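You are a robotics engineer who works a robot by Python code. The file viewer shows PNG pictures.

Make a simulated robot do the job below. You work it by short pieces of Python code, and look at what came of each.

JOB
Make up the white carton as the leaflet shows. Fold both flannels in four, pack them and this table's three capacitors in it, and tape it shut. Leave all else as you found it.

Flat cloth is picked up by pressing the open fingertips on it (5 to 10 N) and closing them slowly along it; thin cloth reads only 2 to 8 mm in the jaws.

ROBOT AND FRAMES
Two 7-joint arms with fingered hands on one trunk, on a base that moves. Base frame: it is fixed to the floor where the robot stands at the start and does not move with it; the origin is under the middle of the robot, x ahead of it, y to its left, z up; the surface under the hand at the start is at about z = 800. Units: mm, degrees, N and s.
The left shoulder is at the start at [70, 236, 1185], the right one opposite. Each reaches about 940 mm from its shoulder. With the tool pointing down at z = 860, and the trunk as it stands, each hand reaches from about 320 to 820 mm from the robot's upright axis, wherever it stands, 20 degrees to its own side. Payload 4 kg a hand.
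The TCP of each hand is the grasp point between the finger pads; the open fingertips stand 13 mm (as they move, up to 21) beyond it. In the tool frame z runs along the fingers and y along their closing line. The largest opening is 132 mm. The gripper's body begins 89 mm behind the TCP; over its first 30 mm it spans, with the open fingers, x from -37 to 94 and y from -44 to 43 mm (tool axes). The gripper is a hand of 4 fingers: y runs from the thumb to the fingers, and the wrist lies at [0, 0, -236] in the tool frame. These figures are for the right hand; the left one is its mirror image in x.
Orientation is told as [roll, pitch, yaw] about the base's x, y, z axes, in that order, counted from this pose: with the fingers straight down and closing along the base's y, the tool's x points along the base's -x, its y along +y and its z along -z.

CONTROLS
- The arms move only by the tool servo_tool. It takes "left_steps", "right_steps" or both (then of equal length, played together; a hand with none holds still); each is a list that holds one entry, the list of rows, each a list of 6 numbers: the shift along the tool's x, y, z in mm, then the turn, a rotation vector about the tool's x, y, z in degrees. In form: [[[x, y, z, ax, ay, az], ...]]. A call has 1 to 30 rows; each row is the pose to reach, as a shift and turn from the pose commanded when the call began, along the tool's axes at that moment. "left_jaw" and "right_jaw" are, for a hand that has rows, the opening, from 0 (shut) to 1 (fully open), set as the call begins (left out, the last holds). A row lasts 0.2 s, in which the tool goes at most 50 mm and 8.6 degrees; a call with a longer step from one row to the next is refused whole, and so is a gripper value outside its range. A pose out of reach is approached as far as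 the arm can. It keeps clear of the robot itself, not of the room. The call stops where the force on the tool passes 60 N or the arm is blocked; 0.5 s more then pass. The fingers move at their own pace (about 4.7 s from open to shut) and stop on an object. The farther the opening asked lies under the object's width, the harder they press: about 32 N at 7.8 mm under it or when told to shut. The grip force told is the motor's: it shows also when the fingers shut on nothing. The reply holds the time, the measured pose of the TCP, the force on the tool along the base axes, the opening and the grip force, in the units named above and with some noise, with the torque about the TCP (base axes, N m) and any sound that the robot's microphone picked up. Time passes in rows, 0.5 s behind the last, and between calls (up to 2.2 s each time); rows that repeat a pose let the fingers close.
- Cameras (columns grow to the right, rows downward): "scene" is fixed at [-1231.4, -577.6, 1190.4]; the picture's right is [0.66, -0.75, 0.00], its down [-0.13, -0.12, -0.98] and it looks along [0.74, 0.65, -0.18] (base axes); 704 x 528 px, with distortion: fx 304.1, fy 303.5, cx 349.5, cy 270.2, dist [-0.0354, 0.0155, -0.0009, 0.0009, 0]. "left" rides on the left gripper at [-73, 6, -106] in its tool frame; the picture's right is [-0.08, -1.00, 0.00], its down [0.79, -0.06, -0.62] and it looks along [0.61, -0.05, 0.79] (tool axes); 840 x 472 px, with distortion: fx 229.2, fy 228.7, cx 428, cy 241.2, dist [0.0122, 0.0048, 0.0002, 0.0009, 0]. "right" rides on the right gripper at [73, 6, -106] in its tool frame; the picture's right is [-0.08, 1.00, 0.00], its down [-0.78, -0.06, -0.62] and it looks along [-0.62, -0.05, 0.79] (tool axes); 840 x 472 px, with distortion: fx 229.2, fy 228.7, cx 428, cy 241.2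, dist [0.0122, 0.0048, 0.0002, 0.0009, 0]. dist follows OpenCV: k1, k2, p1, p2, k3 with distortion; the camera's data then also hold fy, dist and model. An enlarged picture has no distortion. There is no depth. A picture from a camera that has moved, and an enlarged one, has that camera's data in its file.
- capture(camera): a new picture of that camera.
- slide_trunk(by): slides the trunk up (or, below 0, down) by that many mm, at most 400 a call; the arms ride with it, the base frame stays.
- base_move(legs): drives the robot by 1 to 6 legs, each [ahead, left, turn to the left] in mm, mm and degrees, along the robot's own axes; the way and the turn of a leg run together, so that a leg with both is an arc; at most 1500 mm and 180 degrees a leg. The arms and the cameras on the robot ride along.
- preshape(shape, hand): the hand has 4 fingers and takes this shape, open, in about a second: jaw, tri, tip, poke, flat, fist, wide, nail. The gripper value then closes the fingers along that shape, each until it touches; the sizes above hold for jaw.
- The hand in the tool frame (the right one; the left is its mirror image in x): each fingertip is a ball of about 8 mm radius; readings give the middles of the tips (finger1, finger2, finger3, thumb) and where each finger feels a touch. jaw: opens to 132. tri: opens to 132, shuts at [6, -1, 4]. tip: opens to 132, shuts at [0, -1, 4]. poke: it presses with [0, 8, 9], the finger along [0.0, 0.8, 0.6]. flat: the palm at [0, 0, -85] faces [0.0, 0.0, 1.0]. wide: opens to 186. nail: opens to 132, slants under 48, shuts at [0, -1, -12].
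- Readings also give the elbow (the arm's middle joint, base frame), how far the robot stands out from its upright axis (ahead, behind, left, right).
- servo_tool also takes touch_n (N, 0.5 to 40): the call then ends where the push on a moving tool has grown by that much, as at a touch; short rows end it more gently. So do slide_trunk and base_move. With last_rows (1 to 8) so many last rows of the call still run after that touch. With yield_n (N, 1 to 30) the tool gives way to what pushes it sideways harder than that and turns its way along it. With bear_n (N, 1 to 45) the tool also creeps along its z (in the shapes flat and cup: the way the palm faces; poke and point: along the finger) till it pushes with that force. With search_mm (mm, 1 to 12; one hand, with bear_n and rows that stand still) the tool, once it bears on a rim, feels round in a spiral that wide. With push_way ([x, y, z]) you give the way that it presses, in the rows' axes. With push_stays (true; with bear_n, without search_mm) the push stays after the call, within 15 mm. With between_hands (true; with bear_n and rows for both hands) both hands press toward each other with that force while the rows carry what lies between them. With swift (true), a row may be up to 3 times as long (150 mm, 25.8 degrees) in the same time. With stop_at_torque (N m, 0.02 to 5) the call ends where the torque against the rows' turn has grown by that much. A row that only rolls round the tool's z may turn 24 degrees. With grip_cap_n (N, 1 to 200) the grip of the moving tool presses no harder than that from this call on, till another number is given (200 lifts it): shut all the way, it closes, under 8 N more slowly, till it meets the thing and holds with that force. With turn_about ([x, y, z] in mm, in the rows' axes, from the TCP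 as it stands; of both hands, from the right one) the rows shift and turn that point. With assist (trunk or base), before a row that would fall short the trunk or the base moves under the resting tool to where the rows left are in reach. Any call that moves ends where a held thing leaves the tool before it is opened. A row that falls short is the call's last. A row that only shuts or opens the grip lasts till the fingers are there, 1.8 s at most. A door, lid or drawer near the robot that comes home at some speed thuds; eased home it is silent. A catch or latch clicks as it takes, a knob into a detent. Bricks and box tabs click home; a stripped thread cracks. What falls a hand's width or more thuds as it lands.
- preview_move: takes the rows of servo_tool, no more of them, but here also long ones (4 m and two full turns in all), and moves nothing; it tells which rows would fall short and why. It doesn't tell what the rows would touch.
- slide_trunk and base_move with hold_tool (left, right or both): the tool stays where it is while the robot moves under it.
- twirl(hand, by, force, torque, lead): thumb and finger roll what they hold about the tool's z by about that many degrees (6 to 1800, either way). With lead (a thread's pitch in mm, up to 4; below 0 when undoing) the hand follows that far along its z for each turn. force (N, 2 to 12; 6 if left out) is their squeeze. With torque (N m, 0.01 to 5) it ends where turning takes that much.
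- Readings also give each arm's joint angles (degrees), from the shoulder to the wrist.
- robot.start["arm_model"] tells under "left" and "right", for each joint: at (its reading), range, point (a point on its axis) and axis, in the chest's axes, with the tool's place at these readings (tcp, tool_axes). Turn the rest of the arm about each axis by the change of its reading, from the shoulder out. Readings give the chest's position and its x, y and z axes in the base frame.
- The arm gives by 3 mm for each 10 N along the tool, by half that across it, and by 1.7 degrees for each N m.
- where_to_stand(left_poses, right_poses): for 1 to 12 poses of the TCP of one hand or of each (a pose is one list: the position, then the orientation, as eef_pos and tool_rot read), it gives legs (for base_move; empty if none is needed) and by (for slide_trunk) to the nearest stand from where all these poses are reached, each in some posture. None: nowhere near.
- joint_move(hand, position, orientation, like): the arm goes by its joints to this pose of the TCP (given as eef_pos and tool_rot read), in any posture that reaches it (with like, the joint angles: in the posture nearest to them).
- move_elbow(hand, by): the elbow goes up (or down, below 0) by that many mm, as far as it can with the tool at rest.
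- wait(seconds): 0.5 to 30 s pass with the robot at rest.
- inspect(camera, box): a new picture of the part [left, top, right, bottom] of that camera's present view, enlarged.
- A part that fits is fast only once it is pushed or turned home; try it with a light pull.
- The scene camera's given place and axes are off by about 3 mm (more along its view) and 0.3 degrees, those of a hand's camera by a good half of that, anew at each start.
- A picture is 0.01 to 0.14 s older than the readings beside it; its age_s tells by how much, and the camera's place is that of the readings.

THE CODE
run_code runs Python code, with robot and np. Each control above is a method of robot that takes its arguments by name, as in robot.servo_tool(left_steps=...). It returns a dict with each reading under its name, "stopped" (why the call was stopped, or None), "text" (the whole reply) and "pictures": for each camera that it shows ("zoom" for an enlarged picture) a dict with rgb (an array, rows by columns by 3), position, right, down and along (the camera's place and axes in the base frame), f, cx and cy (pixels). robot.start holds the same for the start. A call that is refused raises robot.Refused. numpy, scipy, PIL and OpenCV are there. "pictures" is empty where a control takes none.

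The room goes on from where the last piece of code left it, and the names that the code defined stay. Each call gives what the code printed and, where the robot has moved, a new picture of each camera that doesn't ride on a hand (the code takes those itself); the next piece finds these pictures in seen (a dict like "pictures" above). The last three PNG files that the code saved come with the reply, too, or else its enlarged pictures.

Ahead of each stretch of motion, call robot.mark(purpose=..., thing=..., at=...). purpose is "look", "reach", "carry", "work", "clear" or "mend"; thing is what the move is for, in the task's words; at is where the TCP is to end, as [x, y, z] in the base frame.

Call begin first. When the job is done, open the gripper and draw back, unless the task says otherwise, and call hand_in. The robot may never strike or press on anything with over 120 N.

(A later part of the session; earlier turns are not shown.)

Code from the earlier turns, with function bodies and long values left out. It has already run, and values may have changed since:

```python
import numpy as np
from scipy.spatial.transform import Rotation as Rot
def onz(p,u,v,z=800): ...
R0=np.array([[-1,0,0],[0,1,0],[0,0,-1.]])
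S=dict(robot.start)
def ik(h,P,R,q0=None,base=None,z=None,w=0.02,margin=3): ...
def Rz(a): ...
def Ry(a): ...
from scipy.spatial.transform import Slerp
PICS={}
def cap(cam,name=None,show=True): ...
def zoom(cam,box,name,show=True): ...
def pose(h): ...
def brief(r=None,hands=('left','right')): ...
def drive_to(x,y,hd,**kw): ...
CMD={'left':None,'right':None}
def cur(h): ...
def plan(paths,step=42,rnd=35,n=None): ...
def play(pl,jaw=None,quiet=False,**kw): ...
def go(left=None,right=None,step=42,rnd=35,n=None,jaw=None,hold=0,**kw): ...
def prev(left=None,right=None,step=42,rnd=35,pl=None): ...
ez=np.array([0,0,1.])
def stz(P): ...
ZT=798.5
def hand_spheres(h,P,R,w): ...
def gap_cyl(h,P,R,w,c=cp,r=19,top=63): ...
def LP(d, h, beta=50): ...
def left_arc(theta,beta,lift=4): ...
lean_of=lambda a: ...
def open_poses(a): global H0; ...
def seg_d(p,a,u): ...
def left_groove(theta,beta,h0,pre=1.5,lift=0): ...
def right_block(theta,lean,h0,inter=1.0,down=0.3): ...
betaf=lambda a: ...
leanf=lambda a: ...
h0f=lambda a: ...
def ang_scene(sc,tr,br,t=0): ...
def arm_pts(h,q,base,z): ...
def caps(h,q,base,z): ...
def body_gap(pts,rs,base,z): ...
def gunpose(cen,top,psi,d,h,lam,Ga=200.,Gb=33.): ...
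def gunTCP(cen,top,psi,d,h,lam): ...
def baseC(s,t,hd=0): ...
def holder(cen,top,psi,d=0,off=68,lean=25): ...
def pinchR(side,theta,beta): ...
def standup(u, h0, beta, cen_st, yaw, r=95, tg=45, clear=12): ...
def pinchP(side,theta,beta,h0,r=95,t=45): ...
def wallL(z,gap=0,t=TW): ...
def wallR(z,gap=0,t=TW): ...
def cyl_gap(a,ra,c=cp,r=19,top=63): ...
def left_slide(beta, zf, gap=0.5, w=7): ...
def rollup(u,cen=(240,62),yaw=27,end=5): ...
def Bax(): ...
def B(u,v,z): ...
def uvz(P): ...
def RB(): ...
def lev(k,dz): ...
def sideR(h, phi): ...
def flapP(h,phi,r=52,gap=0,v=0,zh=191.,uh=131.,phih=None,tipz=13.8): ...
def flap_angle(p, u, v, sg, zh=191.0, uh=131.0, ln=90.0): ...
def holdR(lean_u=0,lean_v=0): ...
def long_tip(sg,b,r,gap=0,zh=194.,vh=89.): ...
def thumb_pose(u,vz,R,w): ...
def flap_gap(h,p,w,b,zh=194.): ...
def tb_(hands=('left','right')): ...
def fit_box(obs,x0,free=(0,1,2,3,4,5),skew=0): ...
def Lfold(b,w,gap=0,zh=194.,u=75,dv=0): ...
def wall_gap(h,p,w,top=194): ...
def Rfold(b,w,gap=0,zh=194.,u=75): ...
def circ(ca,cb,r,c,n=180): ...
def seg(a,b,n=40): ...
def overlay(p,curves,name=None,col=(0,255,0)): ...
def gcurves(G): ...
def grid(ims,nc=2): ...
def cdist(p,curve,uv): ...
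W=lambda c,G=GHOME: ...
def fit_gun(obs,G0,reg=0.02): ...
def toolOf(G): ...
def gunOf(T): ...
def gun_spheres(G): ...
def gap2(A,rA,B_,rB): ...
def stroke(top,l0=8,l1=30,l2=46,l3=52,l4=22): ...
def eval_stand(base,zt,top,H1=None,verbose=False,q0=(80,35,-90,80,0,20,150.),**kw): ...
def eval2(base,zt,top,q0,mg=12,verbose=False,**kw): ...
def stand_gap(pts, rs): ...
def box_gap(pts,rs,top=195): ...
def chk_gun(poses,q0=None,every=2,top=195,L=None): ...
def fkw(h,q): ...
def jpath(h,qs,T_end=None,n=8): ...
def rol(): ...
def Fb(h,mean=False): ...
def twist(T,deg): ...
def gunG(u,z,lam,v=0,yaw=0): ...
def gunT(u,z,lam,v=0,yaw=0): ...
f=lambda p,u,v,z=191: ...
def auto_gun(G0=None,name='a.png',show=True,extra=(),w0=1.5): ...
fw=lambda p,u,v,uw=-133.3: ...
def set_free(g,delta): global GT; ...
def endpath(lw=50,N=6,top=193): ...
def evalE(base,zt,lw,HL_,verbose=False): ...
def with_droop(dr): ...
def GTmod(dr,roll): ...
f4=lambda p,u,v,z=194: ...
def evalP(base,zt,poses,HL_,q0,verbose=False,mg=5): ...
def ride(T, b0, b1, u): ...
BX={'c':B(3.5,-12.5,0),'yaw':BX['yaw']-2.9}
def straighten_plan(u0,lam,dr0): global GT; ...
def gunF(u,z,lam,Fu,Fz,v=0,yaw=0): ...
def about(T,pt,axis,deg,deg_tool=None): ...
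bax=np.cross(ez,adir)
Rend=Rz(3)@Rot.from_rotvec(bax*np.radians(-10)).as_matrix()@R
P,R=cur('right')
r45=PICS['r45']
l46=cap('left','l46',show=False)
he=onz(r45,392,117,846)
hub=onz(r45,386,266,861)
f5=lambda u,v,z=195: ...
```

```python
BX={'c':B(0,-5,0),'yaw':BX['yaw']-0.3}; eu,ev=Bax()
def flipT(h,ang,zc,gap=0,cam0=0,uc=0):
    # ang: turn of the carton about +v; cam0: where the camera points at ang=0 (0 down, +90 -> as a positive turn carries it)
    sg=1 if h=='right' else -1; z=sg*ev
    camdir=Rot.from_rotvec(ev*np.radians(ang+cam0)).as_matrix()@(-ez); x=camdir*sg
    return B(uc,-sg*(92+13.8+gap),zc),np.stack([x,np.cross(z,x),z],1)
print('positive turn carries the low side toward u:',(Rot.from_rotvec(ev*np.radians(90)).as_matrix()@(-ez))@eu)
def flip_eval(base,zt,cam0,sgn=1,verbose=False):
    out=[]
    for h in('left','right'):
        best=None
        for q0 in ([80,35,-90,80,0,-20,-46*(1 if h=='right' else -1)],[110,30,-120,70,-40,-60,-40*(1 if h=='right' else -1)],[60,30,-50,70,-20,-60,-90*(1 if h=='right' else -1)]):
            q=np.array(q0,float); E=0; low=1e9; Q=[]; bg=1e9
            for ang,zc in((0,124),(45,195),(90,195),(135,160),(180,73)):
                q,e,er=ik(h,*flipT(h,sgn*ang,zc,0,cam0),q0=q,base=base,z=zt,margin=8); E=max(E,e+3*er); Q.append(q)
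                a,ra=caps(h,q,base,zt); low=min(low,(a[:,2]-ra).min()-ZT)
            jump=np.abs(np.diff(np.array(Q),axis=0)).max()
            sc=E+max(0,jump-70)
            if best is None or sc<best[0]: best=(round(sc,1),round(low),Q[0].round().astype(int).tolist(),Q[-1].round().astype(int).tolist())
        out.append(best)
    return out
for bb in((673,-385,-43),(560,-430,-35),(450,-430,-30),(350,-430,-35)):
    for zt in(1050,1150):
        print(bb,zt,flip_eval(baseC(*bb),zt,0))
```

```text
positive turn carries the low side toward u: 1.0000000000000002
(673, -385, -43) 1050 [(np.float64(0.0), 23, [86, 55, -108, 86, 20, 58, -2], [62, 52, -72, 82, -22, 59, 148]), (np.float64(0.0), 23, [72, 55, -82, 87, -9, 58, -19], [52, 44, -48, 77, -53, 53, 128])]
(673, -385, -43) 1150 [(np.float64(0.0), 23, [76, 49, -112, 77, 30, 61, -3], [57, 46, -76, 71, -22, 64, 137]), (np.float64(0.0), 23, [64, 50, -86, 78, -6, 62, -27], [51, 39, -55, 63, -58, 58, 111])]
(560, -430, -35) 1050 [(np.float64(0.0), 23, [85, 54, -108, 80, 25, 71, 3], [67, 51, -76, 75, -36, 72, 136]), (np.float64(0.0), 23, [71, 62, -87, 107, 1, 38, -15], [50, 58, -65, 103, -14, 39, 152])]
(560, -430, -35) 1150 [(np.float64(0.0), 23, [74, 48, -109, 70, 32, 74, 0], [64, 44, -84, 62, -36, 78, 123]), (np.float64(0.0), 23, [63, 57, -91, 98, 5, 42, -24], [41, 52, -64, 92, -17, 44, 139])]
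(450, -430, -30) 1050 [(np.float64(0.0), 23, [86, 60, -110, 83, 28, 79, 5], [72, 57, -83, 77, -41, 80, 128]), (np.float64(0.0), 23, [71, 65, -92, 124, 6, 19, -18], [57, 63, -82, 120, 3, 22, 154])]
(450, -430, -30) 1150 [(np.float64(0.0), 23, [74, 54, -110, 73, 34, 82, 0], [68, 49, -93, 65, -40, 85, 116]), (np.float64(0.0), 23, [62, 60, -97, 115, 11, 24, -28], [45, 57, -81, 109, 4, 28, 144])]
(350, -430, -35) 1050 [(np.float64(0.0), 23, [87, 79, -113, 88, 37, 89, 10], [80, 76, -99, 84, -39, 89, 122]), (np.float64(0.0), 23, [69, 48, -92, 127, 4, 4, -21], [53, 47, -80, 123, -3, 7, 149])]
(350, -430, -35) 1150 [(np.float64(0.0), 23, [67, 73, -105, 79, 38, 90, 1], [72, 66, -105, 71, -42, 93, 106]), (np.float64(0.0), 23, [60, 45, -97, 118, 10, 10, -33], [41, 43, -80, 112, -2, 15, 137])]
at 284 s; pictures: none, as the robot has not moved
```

```python
def flip_eval(base,zt,cam0,sgn=1):
    out=[]
    for h in('left','right'):
        best=None
        for q0 in ([80,50,-100,80,0,40,60],[100,50,-110,80,-40,60,60],[60,50,-70,90,-20,40,60]):
            q=np.array(q0,float); E=0; Q=[]
            for ang,zc in((0,124),(30,190),(60,200),(90,200),(120,180),(150,140),(180,73)):
                q,e,er=ik(h,*flipT(h,sgn*ang,zc,0,cam0),q0=q,base=base,z=zt,margin=8); E=max(E,e+3*er); Q.append(q)
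            sc=E+max(0,np.abs(np.diff(np.array(Q),axis=0)).max()-50)
            if best is None or sc<best[0]: best=(round(float(sc),1),Q[0].round().astype(int).tolist(),Q[-1].round().astype(int).tolist())
        out.append(best)
    return out
for bb in((400,-430,-35),(330,-430,-33),(260,-430,-30),(200,-440,-30)):
    for zt in(1130,1238):
        print(bb,zt,flip_eval(baseC(*bb),zt,90,-1))
```

```text
(400, -430, -35) 1130 [(0.0, [74, 71, -101, 84, -1, 85, 62], [60, 60, -103, 67, 68, 89, -64]), (0.0, [67, 50, -101, 117, 11, 16, 63], [75, 44, -121, 111, 28, 18, -115])]
(400, -430, -35) 1238 [(0.0, [61, 62, -100, 70, 3, 88, 55], [40, 46, -80, 45, 60, 104, -72]), (0.0, [56, 44, -103, 104, 16, 24, 55], [66, 34, -128, 94, 41, 24, -115])]
(330, -430, -33) 1130 [(0.0, [79, 75, -109, 83, -1, 92, 60], [46, 63, -82, 67, 64, 101, -63]), (0.0, [64, 46, -102, 123, 14, 5, 59], [71, 40, -120, 116, 29, 8, -121])]
(330, -430, -33) 1238 [(0.0, [63, 65, -105, 68, 3, 95, 52], [39, 52, -80, 48, 50, 107, -83]), (0.0, [54, 41, -105, 109, 19, 15, 51], [63, 31, -128, 99, 41, 15, -121])]
(260, -430, -30) 1130 [(0.0, [82, 75, -115, 79, 5, 99, 63], [43, 67, -76, 66, 48, 107, -76]), (0.0, [60, 40, -102, 126, 17, -6, 53], [68, 34, -120, 120, 32, -3, -126])]
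(260, -430, -30) 1238 [(1.0, [72, 63, -117, 63, -15, 102, 32], [48, 58, -95, 51, 23, 107, -113]), (0.0, [50, 36, -105, 112, 22, 5, 46], [60, 26, -128, 102, 43, 6, -126])]
(200, -440, -30) 1130 [(3.7, [88, 77, -123, 73, 1, 107, 57], [78, 73, -119, 67, 0, 107, -130]), (0.0, [58, 30, -101, 124, 18, -13, 51], [69, 23, -124, 117, 39, -11, -126])]
(200, -440, -30) 1238 [(16.7, [68, 68, -115, 60, 0, 107, 44], [60, 63, -112, 52, 0, 107, -140]), (0.0, [48, 28, -105, 110, 23, -1, 43], [61, 16, -132, 100, 48, -1, -125])]
at 284 s; pictures: none, as the robot has not moved
```

```python
b1=baseC(470,-435,-36); print(flip_eval(b1,1238,90,-1)); b0=S['robot x, y, heading']
for u in (0.5,1): print([ride(pose(h),b0,b1,u)[0][0].round().tolist() for h in('left','right')])
robot.mark(purpose='reach',thing='carton, to turn it upright',at=[float(x) for x in flipT('right',0,124,0,90)[0]])
r=drive_to(*b1); CMD['left']=CMD['right']=None; brief(r); tb_()
cap('left','l47'); cap('right','r47')
```

```text
[(0.0, [61, 55, -97, 67, 2, 84, 57], [45, 40, -86, 40, 59, 99, -73]), (0.0, [58, 46, -101, 97, 15, 34, 59], [68, 36, -129, 85, 44, 33, -107])]
[[713.0, 60.0, 1122.0], [625.0, -460.0, 976.0]]
[[728.0, 95.0, 1122.0], [536.0, -397.0, 976.0]]
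t 286.6 stopped=None base=[180.5, 255.5, -43.5] chestz=1237.8
 L P[729.4, 87.8, 1122.0] rpy[-1.5, -0.3, 106.4] F[-0.1, 0.0, -0.1] M[0.0, -0.03, 0.02] w60.0 g0.1 q[143, 37, -131, 106, -76, 36, 28]
 R P[534.2, -402.5, 974.4] rpy[0.0, -6.2, -18.6] F[-0.3, 0.0, 0.2] M[-0.01, -0.03, 0.0] w50.8 g0.1 q[105, 21, -115, 56, -75, 21, 10]
  left [ 21.8 124.3 323.5] [[58.2, 98.5, 317.5], [37.1, 89.6, 317.6], [15.7, 79.4, 317.1], [6.5, 160.3, 321.8]]
  right [-229.1 -339.9  175.9] [[-193.1, -323.7, 168.3], [-212.5, -311.5, 170.5], [-230.6, -299.5, 173.8], [-247.9, -369.9, 172.6]]
at 287 s; pictures: scene, l47.png, r47.png
```

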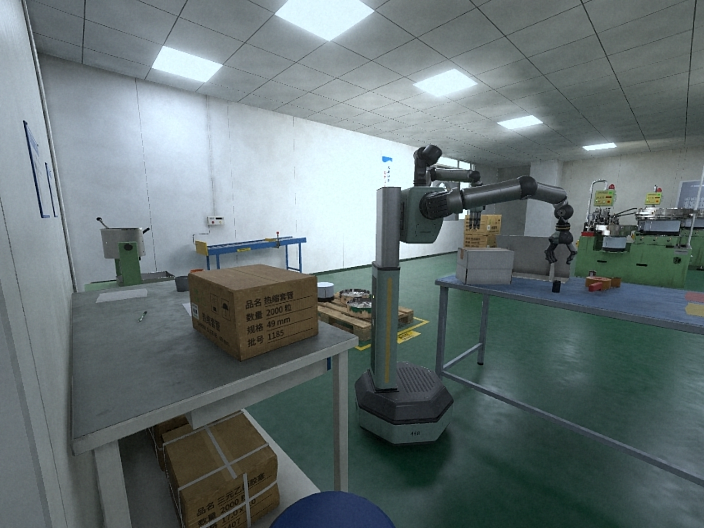

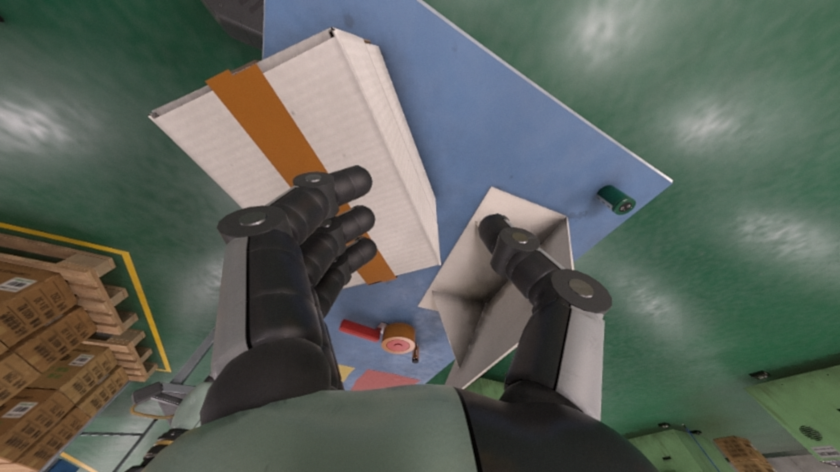

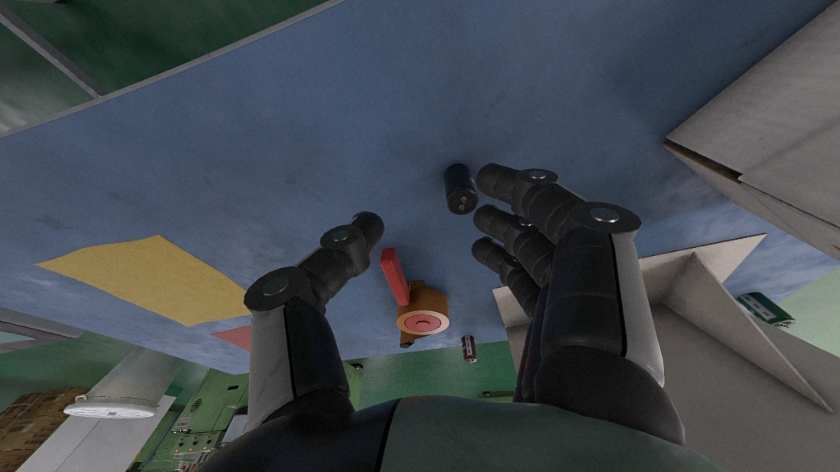

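```python
l47=PICS['l47']; f5=lambda u,v,z=195: uvz(onz(l47,u,v,ZT+z)).round(1).tolist()
print([f5(*x) for x in((149,117),(333,28),(440,265))],'far flap bottom',f5(377,44,0),'stand corners',onz(l47,492,187,ZT+3).round(),onz(l47,417,305,ZT+3).round(),'green',onz(l47,609,194,ZT).round(),onz(l47,624,206,ZT+55).round())
TL,TR=flipT('left',0,124,14,90),flipT('right',0,124,14,90)
def mid(Ta,Tb,u): return Slerp([0,1],Rot.from_matrix([Ta[1],Tb[1]]))(u).as_matrix()
PL,PR=pose('left'),pose('right')
pl=plan({'left':[(B(20,170,235),mid(PL,TL,.5)),(B(0,150,130),TL[1]),TL],'right':[(B(-80,-230,150),mid(PR,TR,.6)),(B(0,-150,126),TR[1]),TR]},step=42); print(len(pl['left']))
def chk2(pl,every=3,top=195,w=55):
    b0=S['robot x, y, heading']; z0=S['chest position'][2]
    for h in pl:
        q=np.array(S[h+'_joint angles'],float)
        for i,T in enumerate(pl[h]):
            q,e,er=ik(h,*T,q0=q)
            if i%every and i!=len(pl[h])-1: continue
            a,ra=caps(h,q,b0,z0); hs,hr_=hand_spheres(h,*T,w); A_=np.vstack([a[3:],hs]); rA=np.r_[ra[3:],hr_]
            print(h[0],i,uvz(T[0]).round(),q.round().astype(int),round(e+3*er),'stand',round(stand_gap(A_,rA)),'box',round(box_gap(A_,rA,top)),'cap',round(cyl_gap(A_,rA)),'low',round((A_[:,2]-rA).min()-ZT))
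chk2(pl); rr=prev(pl=pl)
```

```text
[[130.7, -92.6, 195.0], [130.8, 90.4, 195.0], [-129.9, 92.9, 195.0]] far flap bottom [129.6, 93.7, 0.0] stand corners [901.  20. 802.] [ 885. -392.  802.] green [1140.   88.  798.] [1130.   87.  854.]
16
l 0 [ 22. 127. 319.] [ 142   38 -131  105  -75   37   27] 0 stand 170 box 111 cap 501 low 306
l 3 [ 21. 145. 284.] [ 136   49 -133   99  -69   44   22] 0 stand 155 box 89 cap 502 low 259
l 6 [ 20. 165. 245.] [ 126   57 -134   89  -62   57   16] 0 stand 122 box 71 cap 507 low 210
l 9 [ 14. 164. 201.] [ 108   60 -129   79  -50   71   17] 0 stand 103 box 49 cap 496 low 158
l 12 [  5. 155. 155.] [  81   58 -110   66  -39   85   22] 0 stand 97 box 41 cap 481 low 106
l 15 [ -0. 120. 124.] [ 64  53 -94  60 -39  89  21] 0 stand 83 box 13 cap 448 low 65
r 0 [-223. -335.  175.] [ 104   22 -114   56  -75   22   11] 0 stand 318 box 202 cap 107 low 160
r 3 [-173. -299.  166.] [  99   35 -103   70  -69   25   21] 0 stand 322 box 160 cap 109 low 141
r 6 [-119. -258.  157.] [ 87  46 -92  84 -57  29  32] 0 stand 328 box 122 cap 132 low 121
r 9 [ -67. -217.  146.] [ 71  54 -84  95 -38  33  41] 0 stand 334 box 91 cap 175 low 103
r 12 [ -24. -174.  133.] [ 52  54 -78  98 -17  36  47] 0 stand 334 box 60 cap 186 low 83
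r 15 [   0. -120.  124.] [ 42  47 -76  97  -7  35  48] 0 stand 312 box 13 cap 204 low 65
every row is in reach
left fingertips at the last pose, as now bent (base frame): [[722.0, 84.0, 960.0], [736.0, 67.0, 960.0], [751.0, 49.0, 960.0], [738.0, 68.0, 883.0]]
right fingertips at the last pose, as now bent (base frame): [[546.0, -63.0, 956.0], [561.0, -80.0, 956.0], [575.0, -98.0, 956.0], [559.0, -82.0, 888.0]]
at 287 s; pictures: scene
```

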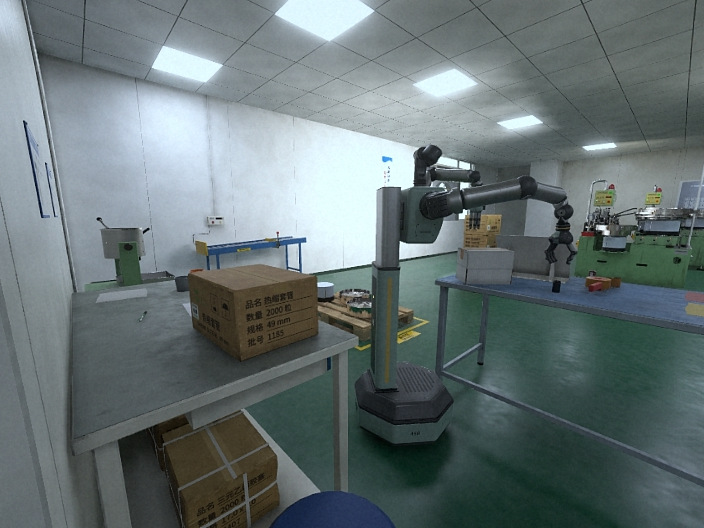

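```python
TL,TR=flipT('left',0,125,6,90),flipT('right',0,125,6,90)
pl=plan({'left':[(B(20,170,235),mid(PL,TL,.5)),(B(0,150,130),TL[1]),TL],'right':[(B(-80,-230,150),mid(PR,TR,.6)),(B(0,-150,126),TR[1]),TR]},step=40)
robot.mark(purpose='reach',thing='carton, to turn it upright',at=[float(x) for x in TR[0]])
r=play(pl,jaw={'left':0.17,'right':0.17}); tb_()
cap('left','l48'); cap('right','r48')
```

```text
t 291.2 stopped=None base=[180.7, 256.0, -43.5] chestz=1238.3
 L P[733.9, 64.9, 923.0] rpy[90.0, -0.1, 129.9] F[-0.3, 0.6, 0.1] M[0.01, -0.02, 0.13] w22.0 g0.0 q[63, 53, -91, 61, -45, 87, 17]
 R P[562.4, -78.9, 923.3] rpy[89.7, -0.2, -50.0] F[-0.2, 0.0, 0.9] M[-0.1, 0.11, -0.06] w22.0 g0.0 q[43, 47, -76, 98, -7, 34, 48]
  >> left joints allow a turn about the tool's z of: [310.0, -200.0] | right joints allow a turn about the tool's z of: [150.0, -250.0]
  left [  1.4 113.1 124.5] [[24.5, 108.3, 142.8], [1.6, 108.2, 143.4], [-21.5, 108.0, 143.5], [1.2, 109.4, 102.9]]
  right [   1.1 -110.7  124.8] [[24.2, -105.3, 143.6], [1.5, -106.4, 143.2], [-22.4, -105.5, 143.2], [1.4, -106.4, 104.2]]
at 291 s; pictures: scene, l48.png, r48.png
```

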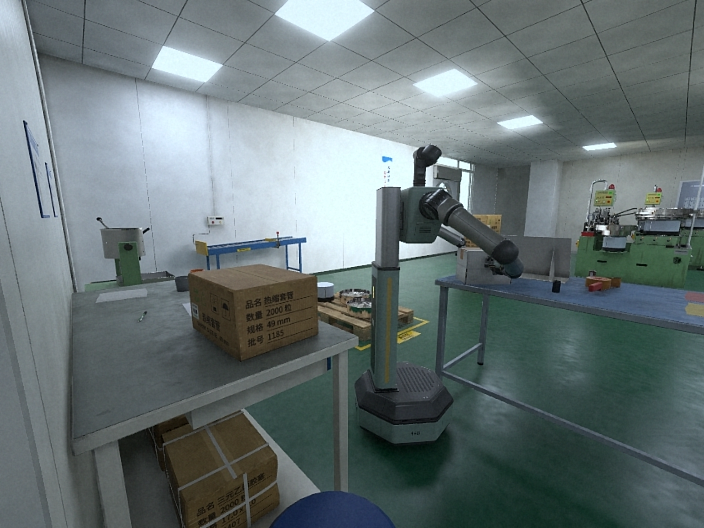

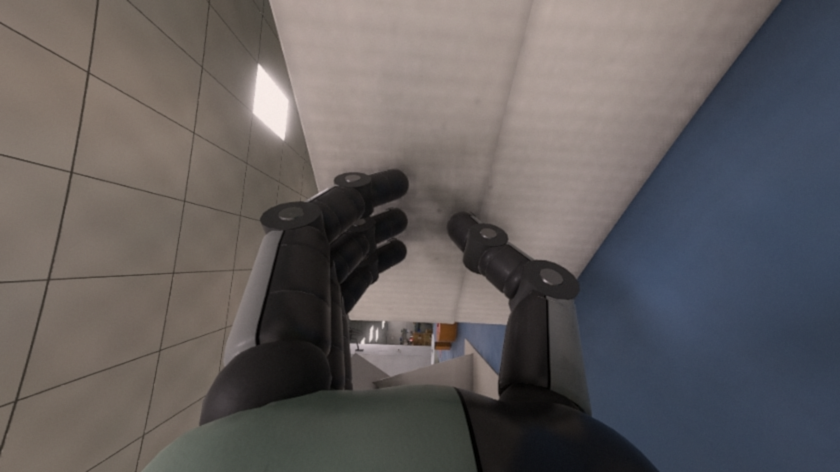

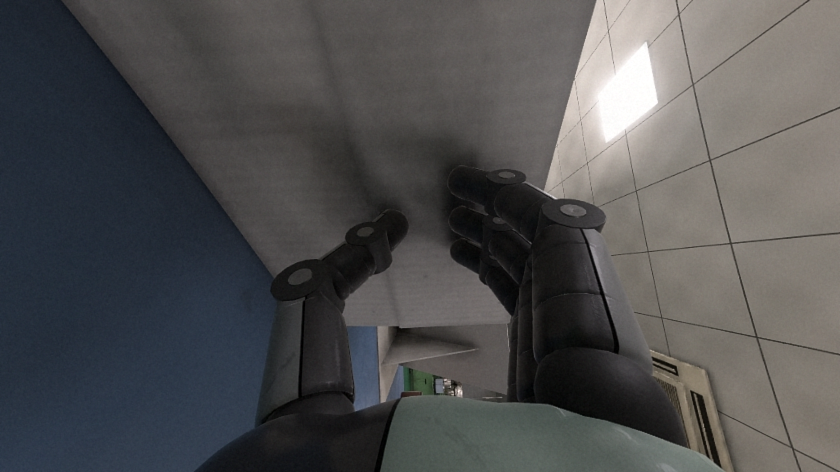

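```python
robot.mark(purpose='work',thing='turn the carton upright',at=[float(x) for x in flipT('right',-180,70,0,90)[0]])
r=play({h:[cur(h)]*6 for h in('left','right')},bear_n=7,between_hands=True); tb_(); print(Fb('left'),Fb('right'))
def flip_plan(n=26):
    out={}
    for h in('left','right'):
        P,R=cur(h); z0=uvz(P)[2]; wps=[(P+ez*18,R)]
        for a in np.arange(10,181,10):
            t=np.radians(a); zc=133*abs(np.sin(t))+max(z0*np.cos(t),-(195-z0)*np.cos(t))+20
            if 40<a<130: zc=max(zc,200 if a<=90 else 200-(a-90)*0.7)
            if a==180: zc=195-z0+12
            wps.append((np.array([P[0],P[1],ZT+zc]),Rot.from_rotvec(-ev*np.radians(a)).as_matrix()@R))
        out[h]=wps
    return plan(out,step=44,rnd=20)
pl=flip_plan(); print(len(pl['left'])); rr=prev(pl=pl)
```

```text
t 292.7 stopped=None base=[180.8, 255.9, -43.5] chestz=1238.3
 L P[730.5, 61.4, 923.6] rpy[90.1, -0.1, 130.1] F[5.3, 4.9, 0.7] M[-0.05, 0.04, 0.11] w22.4 g0.0 q[62, 53, -89, 62, -46, 86, 17]
 R P[567.2, -75.8, 923.2] rpy[89.6, -0.2, -50.0] F[-5.0, -4.4, 1.1] M[-0.06, 0.09, -0.05] w22.4 g0.1 q[43, 46, -76, 98, -7, 34, 48]
  >> left_mean force: [3.35, 3.28, 0.52] | left_touch: [[-23.8, 18.0, 14.0], [0.2, 18.8, 14.5], [23.9, 17.6, 13.2], [-1.2, -23.5, 14.4]] | right_mean force: [-3.84, -2.74, 0.96] | right_touch: [[26.8, 17.4, 14.1], [3.6, 18.0, 14.1], -, [4.1, -23.0, 13.5]] | left joints allow a turn about the tool's z of: [310.0, -200.0] | right joints allow a turn about the tool's z of: [150.0, -250.0]
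  left [  0.9 108.2 125.1] [[24.0, 103.4, 143.4], [1.1, 103.4, 144.0], [-22.0, 103.2, 144.1], [0.6, 105.6, 103.9]]
  right [   0.4 -105.1  124.7] [[23.5, -99.6, 143.5], [0.8, -100.7, 143.1], [-23.1, -99.8, 143.0], [0.4, -102.4, 104.4]]
(array([0.4, 7.2, 0.7]), array([ 0.1, -0. ,  0.1])) (array([-0.2, -6.7,  1.1]), array([ 0.1,  0. , -0.1]))
26
every row is in reach
left fingertips at the last pose, as now bent (base frame): [[739.0, 39.0, 861.0], [724.0, 56.0, 861.0], [710.0, 74.0, 861.0], [726.0, 58.0, 901.0]]
right fingertips at the last pose, as now bent (base frame): [[588.0, -88.0, 862.0], [573.0, -70.0, 862.0], [558.0, -53.0, 862.0], [571.0, -72.0, 901.0]]
at 293 s; pictures: scene
```

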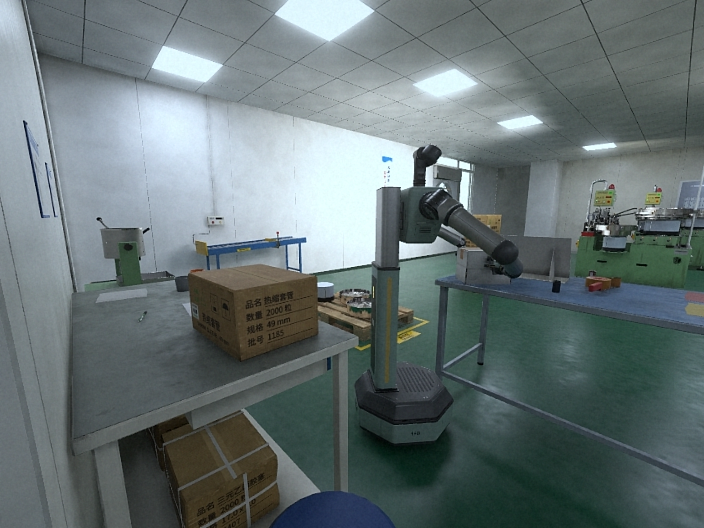

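```python
r=play(pl,bear_n=7,between_hands=True); tb_(); print(Fb('left'),Fb('right'))
cap('left','l49'); zoom('scene',[440,220,540,300],'sb')
```

```text
t 298.4 stopped=None base=[180.8, 255.9, -43.5] chestz=1238.3
 L P[730.9, 61.1, 880.2] rpy[-89.6, -0.1, -50.5] F[5.0, 4.1, -0.2] M[0.01, -0.01, 0.22] w23.2 g0.0 q[54, 50, -98, 56, 33, 89, -100]
 R P[566.9, -75.9, 880.0] rpy[-90.5, 0.0, 129.6] F[-5.6, -3.6, -0.2] M[-0.19, 0.22, -0.04] w23.6 g0.1 q[54, 43, -101, 90, 16, 37, -123]
  >> left_touch: [[-23.6, 18.2, 14.0], [-0.8, 17.7, 14.9], -, [-1.0, -23.9, 13.7]] | right_touch: [[19.6, 17.8, 14.0], -, [-26.2, 18.0, 14.0], -] | left joints allow a turn about the tool's z of: [120.0, -360.0] | right joints allow a turn about the tool's z of: [350.0, -70.0]
  left [  0.4 108.3  81.7] [[-22.8, 103.5, 63.4], [0.1, 103.6, 62.8], [23.2, 103.5, 62.6], [0.7, 105.6, 102.9]]
  right [   0.5 -105.4   81.5] [[-22.7, -99.9, 62.6], [0.0, -101.0, 63.1], [23.1, -100.4, 60.6], [0.5, -102.9, 102.1]]
(array([-0.1,  6.5, -0.2]), array([-0. ,  0. ,  0.2])) (array([ 0.8, -6.6, -0.2]), array([ 0.3, -0. , -0. ]))
at 298 s; pictures: scene, l49.png, sb.png
```

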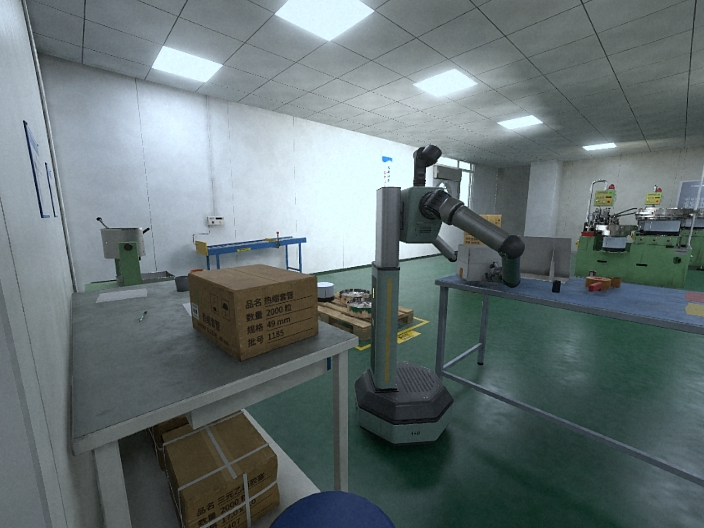

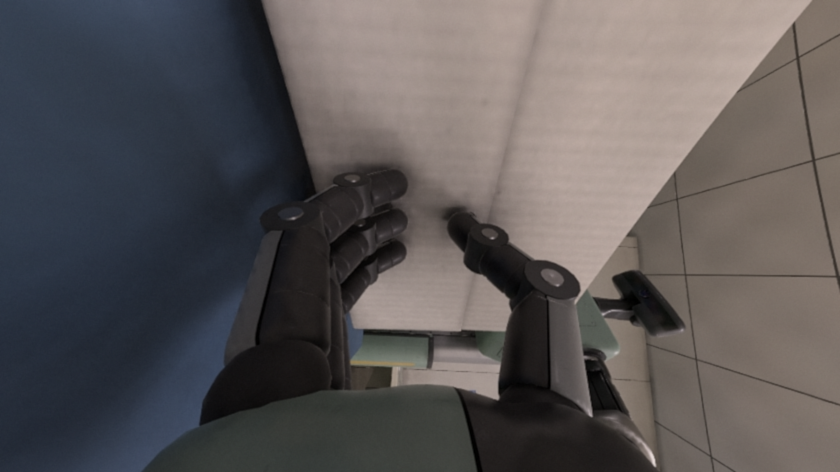

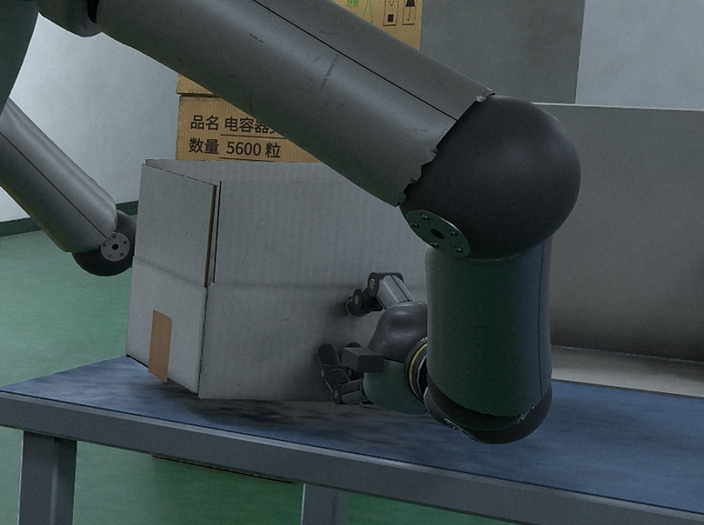

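```python
robot.mark(purpose='carry',thing='carton',at=[float(x) for x in pose('right')[0]-ez*12])
r=play(plan({h:[(cur(h)[0]-ez*12,cur(h)[1])] for h in('left','right')},n=4),bear_n=7,between_hands=True); tb_(); print(Fb('left'),Fb('right'))
zoom('scene',[450,245,510,295],'sb')
```

```text
t 299.7 stopped=None base=[180.8, 255.9, -43.5] chestz=1238.3
 L P[730.9, 61.7, 868.5] rpy[-89.8, -0.1, -50.3] F[5.7, 4.4, 0.4] M[-0.07, 0.1, 0.13] w22.0 g0.0 q[52, 48, -97, 53, 32, 90, -101]
 R P[567.2, -75.4, 867.8] rpy[-90.5, 0.0, 129.7] F[-6.2, -3.9, -1.1] M[-0.16, 0.18, 0.07] w23.6 g0.0 q[53, 42, -101, 88, 17, 38, -123]
  >> left_touch: [[-22.6, 18.7, 14.9], -, [23.7, 18.1, 14.8], [-0.1, -24.0, 15.6]] | right_touch: [[17.6, 18.7, 13.9], [-3.5, 19.2, 13.6], [-25.4, 17.4, 13.6], [-6.8, -24.2, 14.0]] | left joints allow a turn about the tool's z of: [110.0, -360.0] | right joints allow a turn about the tool's z of: [350.0, -70.0]
  left [  0.8 108.7  70. ] [[-22.5, 104.2, 50.4], [0.5, 103.9, 51.1], [23.6, 103.8, 50.9], [1.1, 105.0, 90.9]]
  right [   0.7 -104.8   69.3] [[-21.9, -100.1, 49.9], [0.7, -99.7, 49.0], [22.9, -100.1, 50.2], [1.0, -101.1, 90.0]]
(array([-0.3,  7.2,  0.4]), array([0.1, 0. , 0.1])) (array([ 1. , -7.3, -1.1]), array([ 0.2, -0. ,  0.1]))
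at 300 s; pictures: scene, sb.png
```

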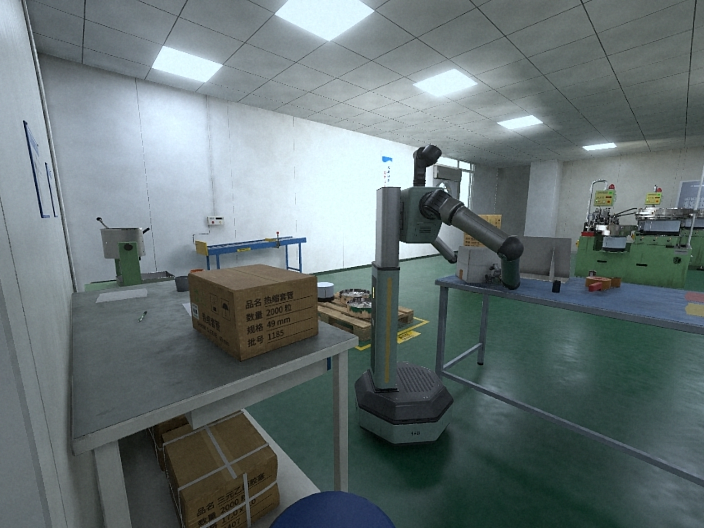

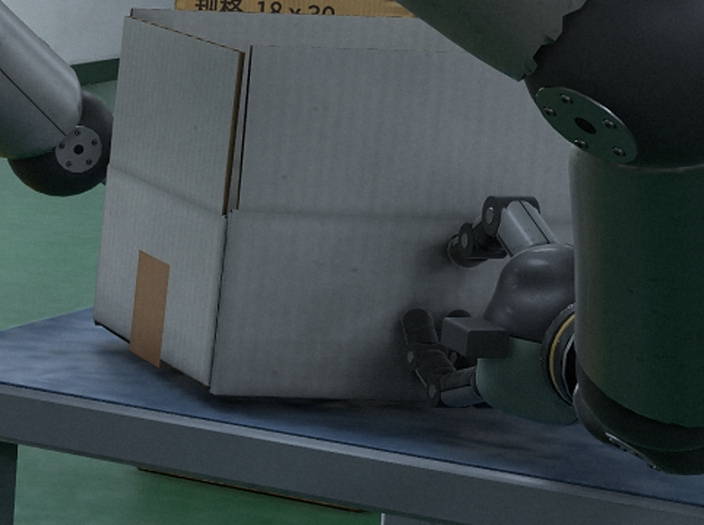

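```python
b0=S['robot x, y, heading']
def inbase(x,y,z,yaw,b=None,tilt=0):
    b=b or S['robot x, y, heading']; Rb=Rz(b[2]); return np.array([b[0],b[1],0])+Rb@np.array([x,y,0])+ez*z,Rb@Ry(-tilt)@Rz(yaw)@R0
def retreat(h,Tend,qseed,first):
    q1=ik(h,*first[-1])[0]; qe,e,er=ik(h,*Tend,q0=qseed); wps=list(first); print(h,q1.round(),qe.round(),round(e,1))
    for u in np.linspace(0,1,8)[1:]:
        p,r_=fkw(h,q1+(qe-q1)*u); p=first[-1][0]+(Tend[0]-first[-1][0])*np.array([u**1.6,u**1.6,u**0.75]); wps.append((p,r_))
    wps[-1]=Tend; return wps
PL,PR=cur('left'),cur('right')
wl=retreat('left',inbase(450,150,1080,180),[120,35,-120,100,-70,20,80],[(PL[0]+ev*10-ez*1.5,PL[1]),(PL[0]+ev*35+ez*30,PL[1])])
wr=retreat('right',inbase(450,-150,1080,0),[120,35,-120,100,-70,20,40],[(PR[0]-ev*10-ez*1.5,PR[1]),(PR[0]-ev*35+ez*30,PR[1])])
pl=plan({'left':wl,'right':wr},step=46,rnd=16); print(len(pl['left'])); chk2(pl,every=3,top=190,w=30); rr=prev(pl=pl)
```

```text
left [  53.   51.  -93.   52.   30.   94. -100.] [ 131.   34. -112.  119.  -76.   30.   82.] 0.0
right [  55.   48. -101.   93.   16.   39. -122.] [ 129.   34. -109.  119.  -78.   29.   82.] 0.0
32
l 0 [  1. 123.  75.] [  52   48  -95   50   31   93 -101] 0 stand 59 box 16 cap 440 low 23
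l 3 [  3. 141. 123.] [ 57  54 -95  57  22  93 -88] 0 stand 70 box 33 cap 461 low 65
l 6 [  6. 135. 150.] [ 63  57 -98  64  10  91 -73] 0 stand 82 box 28 cap 467 low 74
l 9 [ 11. 126. 171.] [  72   59 -105   69   -1   90  -59] 0 stand 102 box 18 cap 462 low 82
l 12 [ 17. 114. 189.] [  87   59 -117   75  -14   86  -46] 0 stand 107 box 5 cap 457 low 111
l 15 [ 24. 101. 207.] [ 100   58 -125   82  -29   79  -34] 0 stand 115 box -1 cap 454 low 157
l 18 [ 33.  86. 223.] [ 110   55 -128   88  -43   72  -20] 0 stand 118 box 8 cap 457 low 198
l 21 [ 42.  69. 239.] [ 117   53 -125   95  -55   60    0] 0 stand 145 box 21 cap 463 low 211
l 24 [ 52.  51. 254.] [ 122   51 -120  105  -62   47   26] 0 stand 187 box 38 cap 452 low 228
l 27 [ 62.  32. 268.] [ 127   45 -116  113  -69   37   53] 0 stand 235 box 58 cap 446 low 248
l 30 [ 72.  14. 280.] [ 131   36 -113  119  -75   30   79] 0 stand 275 box 77 cap 443 low 267
l 31 [ 73.  12. 282.] [ 131   34 -112  119  -75   30   82] 0 stand 280 box 78 cap 443 low 268
r 0 [   1. -118.   74.] [  53   43 -101   89   17   39 -123] 0 stand 298 box 11 cap 159 low 21
r 3 [   2. -143.  122.] [  60   50 -100   96    6   40 -108] 0 stand 329 box 36 cap 158 low 68
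r 6 [   3. -150.  150.] [ 67  52 -98  98  -7  42 -87] 0 stand 340 box 39 cap 164 low 100
r 9 [   6. -160.  171.] [ 74  51 -96  99 -21  44 -68] 0 stand 344 box 45 cap 181 low 121
r 12 [   9. -174.  191.] [ 82  51 -95 100 -35  44 -50] 0 stand 355 box 58 cap 215 low 155
r 15 [  13. -189.  208.] [ 89  50 -94 102 -47  41 -30] 0 stand 371 box 78 cap 262 low 182
r 18 [  18. -207.  225.] [ 95  48 -94 103 -59  39 -11] 0 stand 394 box 100 cap 272 low 204
r 21 [  23. -225.  241.] [101  45 -93 105 -70  35  10] 0 stand 420 box 114 cap 288 low 217
r 24 [  28. -245.  255.] [106  43 -92 109 -78  30  32] 0 stand 431 box 130 cap 311 low 233
r 27 [  33. -265.  268.] [115  40 -97 114 -81  28  56] 0 stand 444 box 152 cap 331 low 251
r 30 [  38. -284.  280.] [ 125   36 -105  118  -81   28   78] 0 stand 458 box 174 cap 338 low 267
r 31 [  38. -286.  282.] [ 126   35 -106  118  -81   28   81] 0 stand 459 box 178 cap 338 low 268
every row is in reach
left fingertips at the last pose, as now bent (base frame): [[577.0, 55.0, 1075.0], [595.0, 40.0, 1075.0], [611.0, 24.0, 1075.0], [622.0, 69.0, 1076.0]]
right fingertips at the last pose, as now bent (base frame): [[402.0, -130.0, 1076.0], [419.0, -146.0, 1076.0], [435.0, -163.0, 1076.0], [390.0, -176.0, 1078.0]]
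at 300 s; pictures: scene
```

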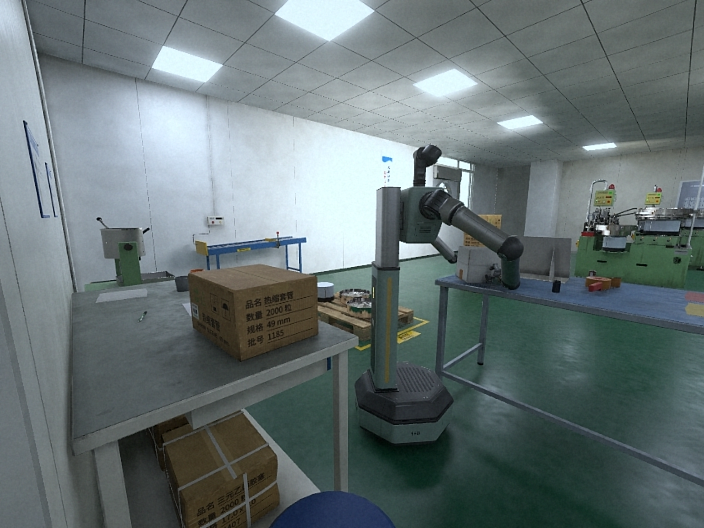

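```python
def retreat(h,Tend,qseed,first,px=2.6,pz=0.55):
    q1=ik(h,*first[-1])[0]; qe,e,er=ik(h,*Tend,q0=qseed); wps=list(first)
    for u in np.linspace(0,1,8)[1:]:
        p,r_=fkw(h,q1+(qe-q1)*u); p=first[-1][0]+(Tend[0]-first[-1][0])*np.array([u**px,u**px,u**pz]); wps.append((p,r_))
    wps[-1]=Tend; return wps
TLe,TRe=inbase(450,170,1080,180),inbase(450,-170,1080,0)
wl=retreat('left',TLe,[120,35,-120,100,-70,20,80],[(PL[0]+ev*10-ez*1.5,PL[1]),(PL[0]+ev*42+ez*30,PL[1])])
wr=retreat('right',TRe,[120,35,-120,100,-70,20,40],[(PR[0]-ev*10-ez*1.5,PR[1]),(PR[0]-ev*35+ez*30,PR[1])],1.6,0.7)
pl=plan({'left':wl,'right':wr},step=47,rnd=16); print(len(pl['left']))
gm=min(box_gap(*hand_spheres('left',*T,45),190) for T in pl['left'][2:]); print('gap',gm); rr=prev(pl=pl)
if 'every row' in rr['text'] and gm>20:
    robot.mark(purpose='clear',thing='carton',at=[float(x) for x in TRe[0]])
    r=play(pl,jaw={'left':0.35,'right':0.35}); cap('left','l50'); cap('right','r50')
```

```text
32
gap 28.575457928851634
every row is in reach
left fingertips at the last pose, as now bent (base frame): [[591.0, 69.0, 1075.0], [609.0, 54.0, 1075.0], [625.0, 38.0, 1075.0], [636.0, 83.0, 1076.0]]
right fingertips at the last pose, as now bent (base frame): [[388.0, -145.0, 1075.0], [405.0, -161.0, 1076.0], [421.0, -177.0, 1076.0], [377.0, -190.0, 1077.0]]
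t 307.1 stopped=None base=[180.8, 255.9, -43.5] chestz=1238.0
 L P[621.5, 67.2, 1080.4] rpy[0.2, -0.2, 136.4] F[0.1, 0.2, 0.1] M[-0.03, 0.01, 0.01] w45.6 g0.0 q[135, 36, -117, 121, -72, 31, 81]
 R P[391.4, -176.1, 1080.5] rpy[0.2, -0.1, -43.7] F[0.1, -0.3, -0.2] M[0.04, 0.03, -0.01] w46.0 g0.0 q[136, 36, -118, 121, -72, 31, 81]
  >> left joints allow a turn about the tool's z of: [260.0, -90.0] | right joints allow a turn about the tool's z of: [90.0, -260.0]
at 307 s; pictures: scene, l50.png, r50.png
```

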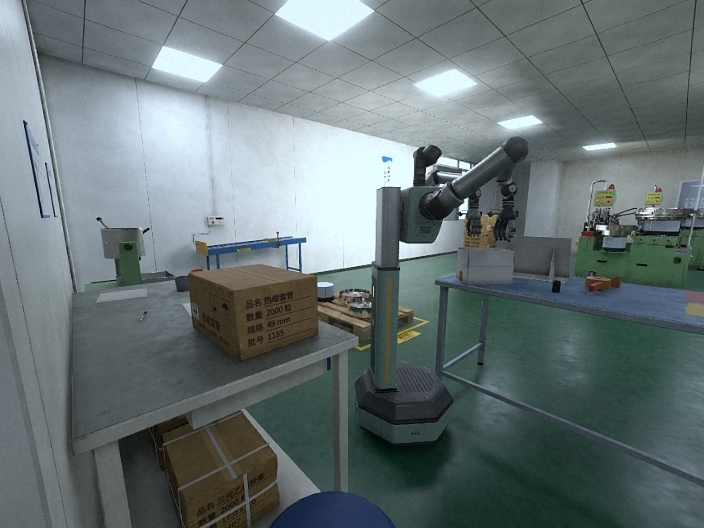

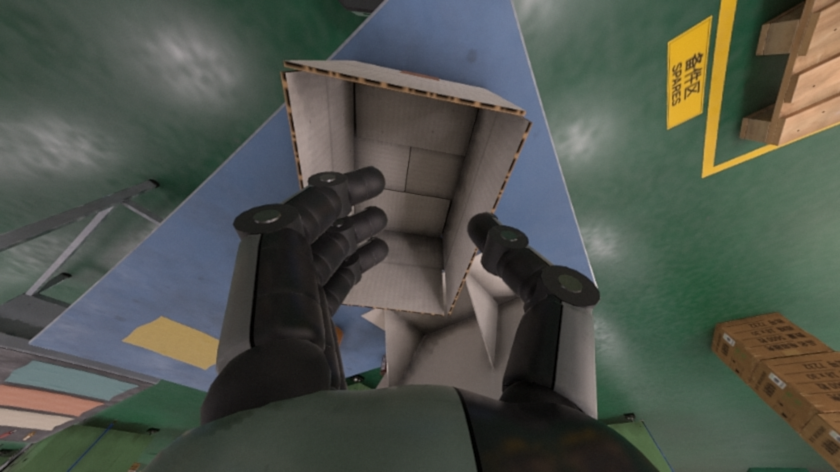

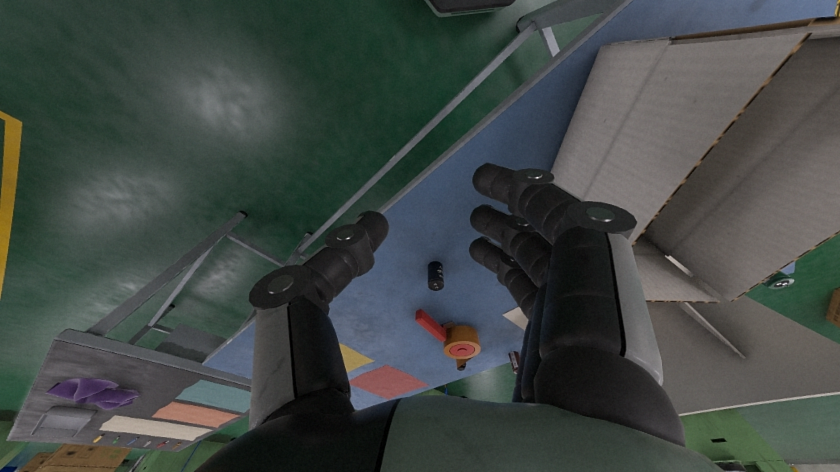

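```python
print(sorted(PICS.keys()))
p=cap('scene','s60')
z=zoom('scene',[420,230,640,395],'z60')
```

```text
['a', 'a1', 'a2', 'a3', 'a4', 'b', 'g1', 'g2', 'g3', 'g4', 'g5', 'g6', 'g7', 'g8', 'g9', 'gh', 'gz', 'l1', 'l10', 'l11', 'l12', 'l12z', 'l13', 'l13z', 'l14', 'l15', 'l16', 'l17', 'l18', 'l19', 'l2', 'l20', 'l21', 'l22', 'l23', 'l24', 'l25', 'l26', 'l27', 'l28', 'l29', 'l2z', 'l3', 'l30', 'l31', 'l32', 'l33', 'l34', 'l35', 'l36', 'l37', 'l38', 'l39', 'l4', 'l40', 'l41', 'l42', 'l43', 'l44', 'l45', 'l46', 'l47', 'l48', 'l49', 'l4b', 'l4g', 'l4t', 'l4z', 'l5', 'l50', 'l5d', 'l5y', 'l5z', 'l6', 'l7', 'l7z', 'l8', 'l8z', 'l9', 'l_now', 'lh', 'r1', 'r10', 'r11', 'r13', 'r14', 'r15', 'r16', 'r17', 'r18', 'r19', 'r2', 'r20', 'r21', 'r22', 'r23', 'r24', 'r25', 'r26', 'r27', 'r29', 'r2z', 'r30', 'r31', 'r32', 'r33', 'r34', 'r35', 'r36', 'r37', 'r38', 'r39', 'r40', 'r41', 'r42', 'r43', 'r44', 'r45', 'r47', 'r48', 'r50', 'r6', 'r7', 'r7z', 'r8', 'r8z', 'r9', 'r9z', 'r_now', 'rh', 's_now', 'sb', 'sc', 'sc1', 'sc2', 'sg', 'sh', 'tmpL', 'tmpR', 'z1', 'zc', 'zd', 'zl', 'zs']
at 307 s; pictures: s60.png, z60.png
```

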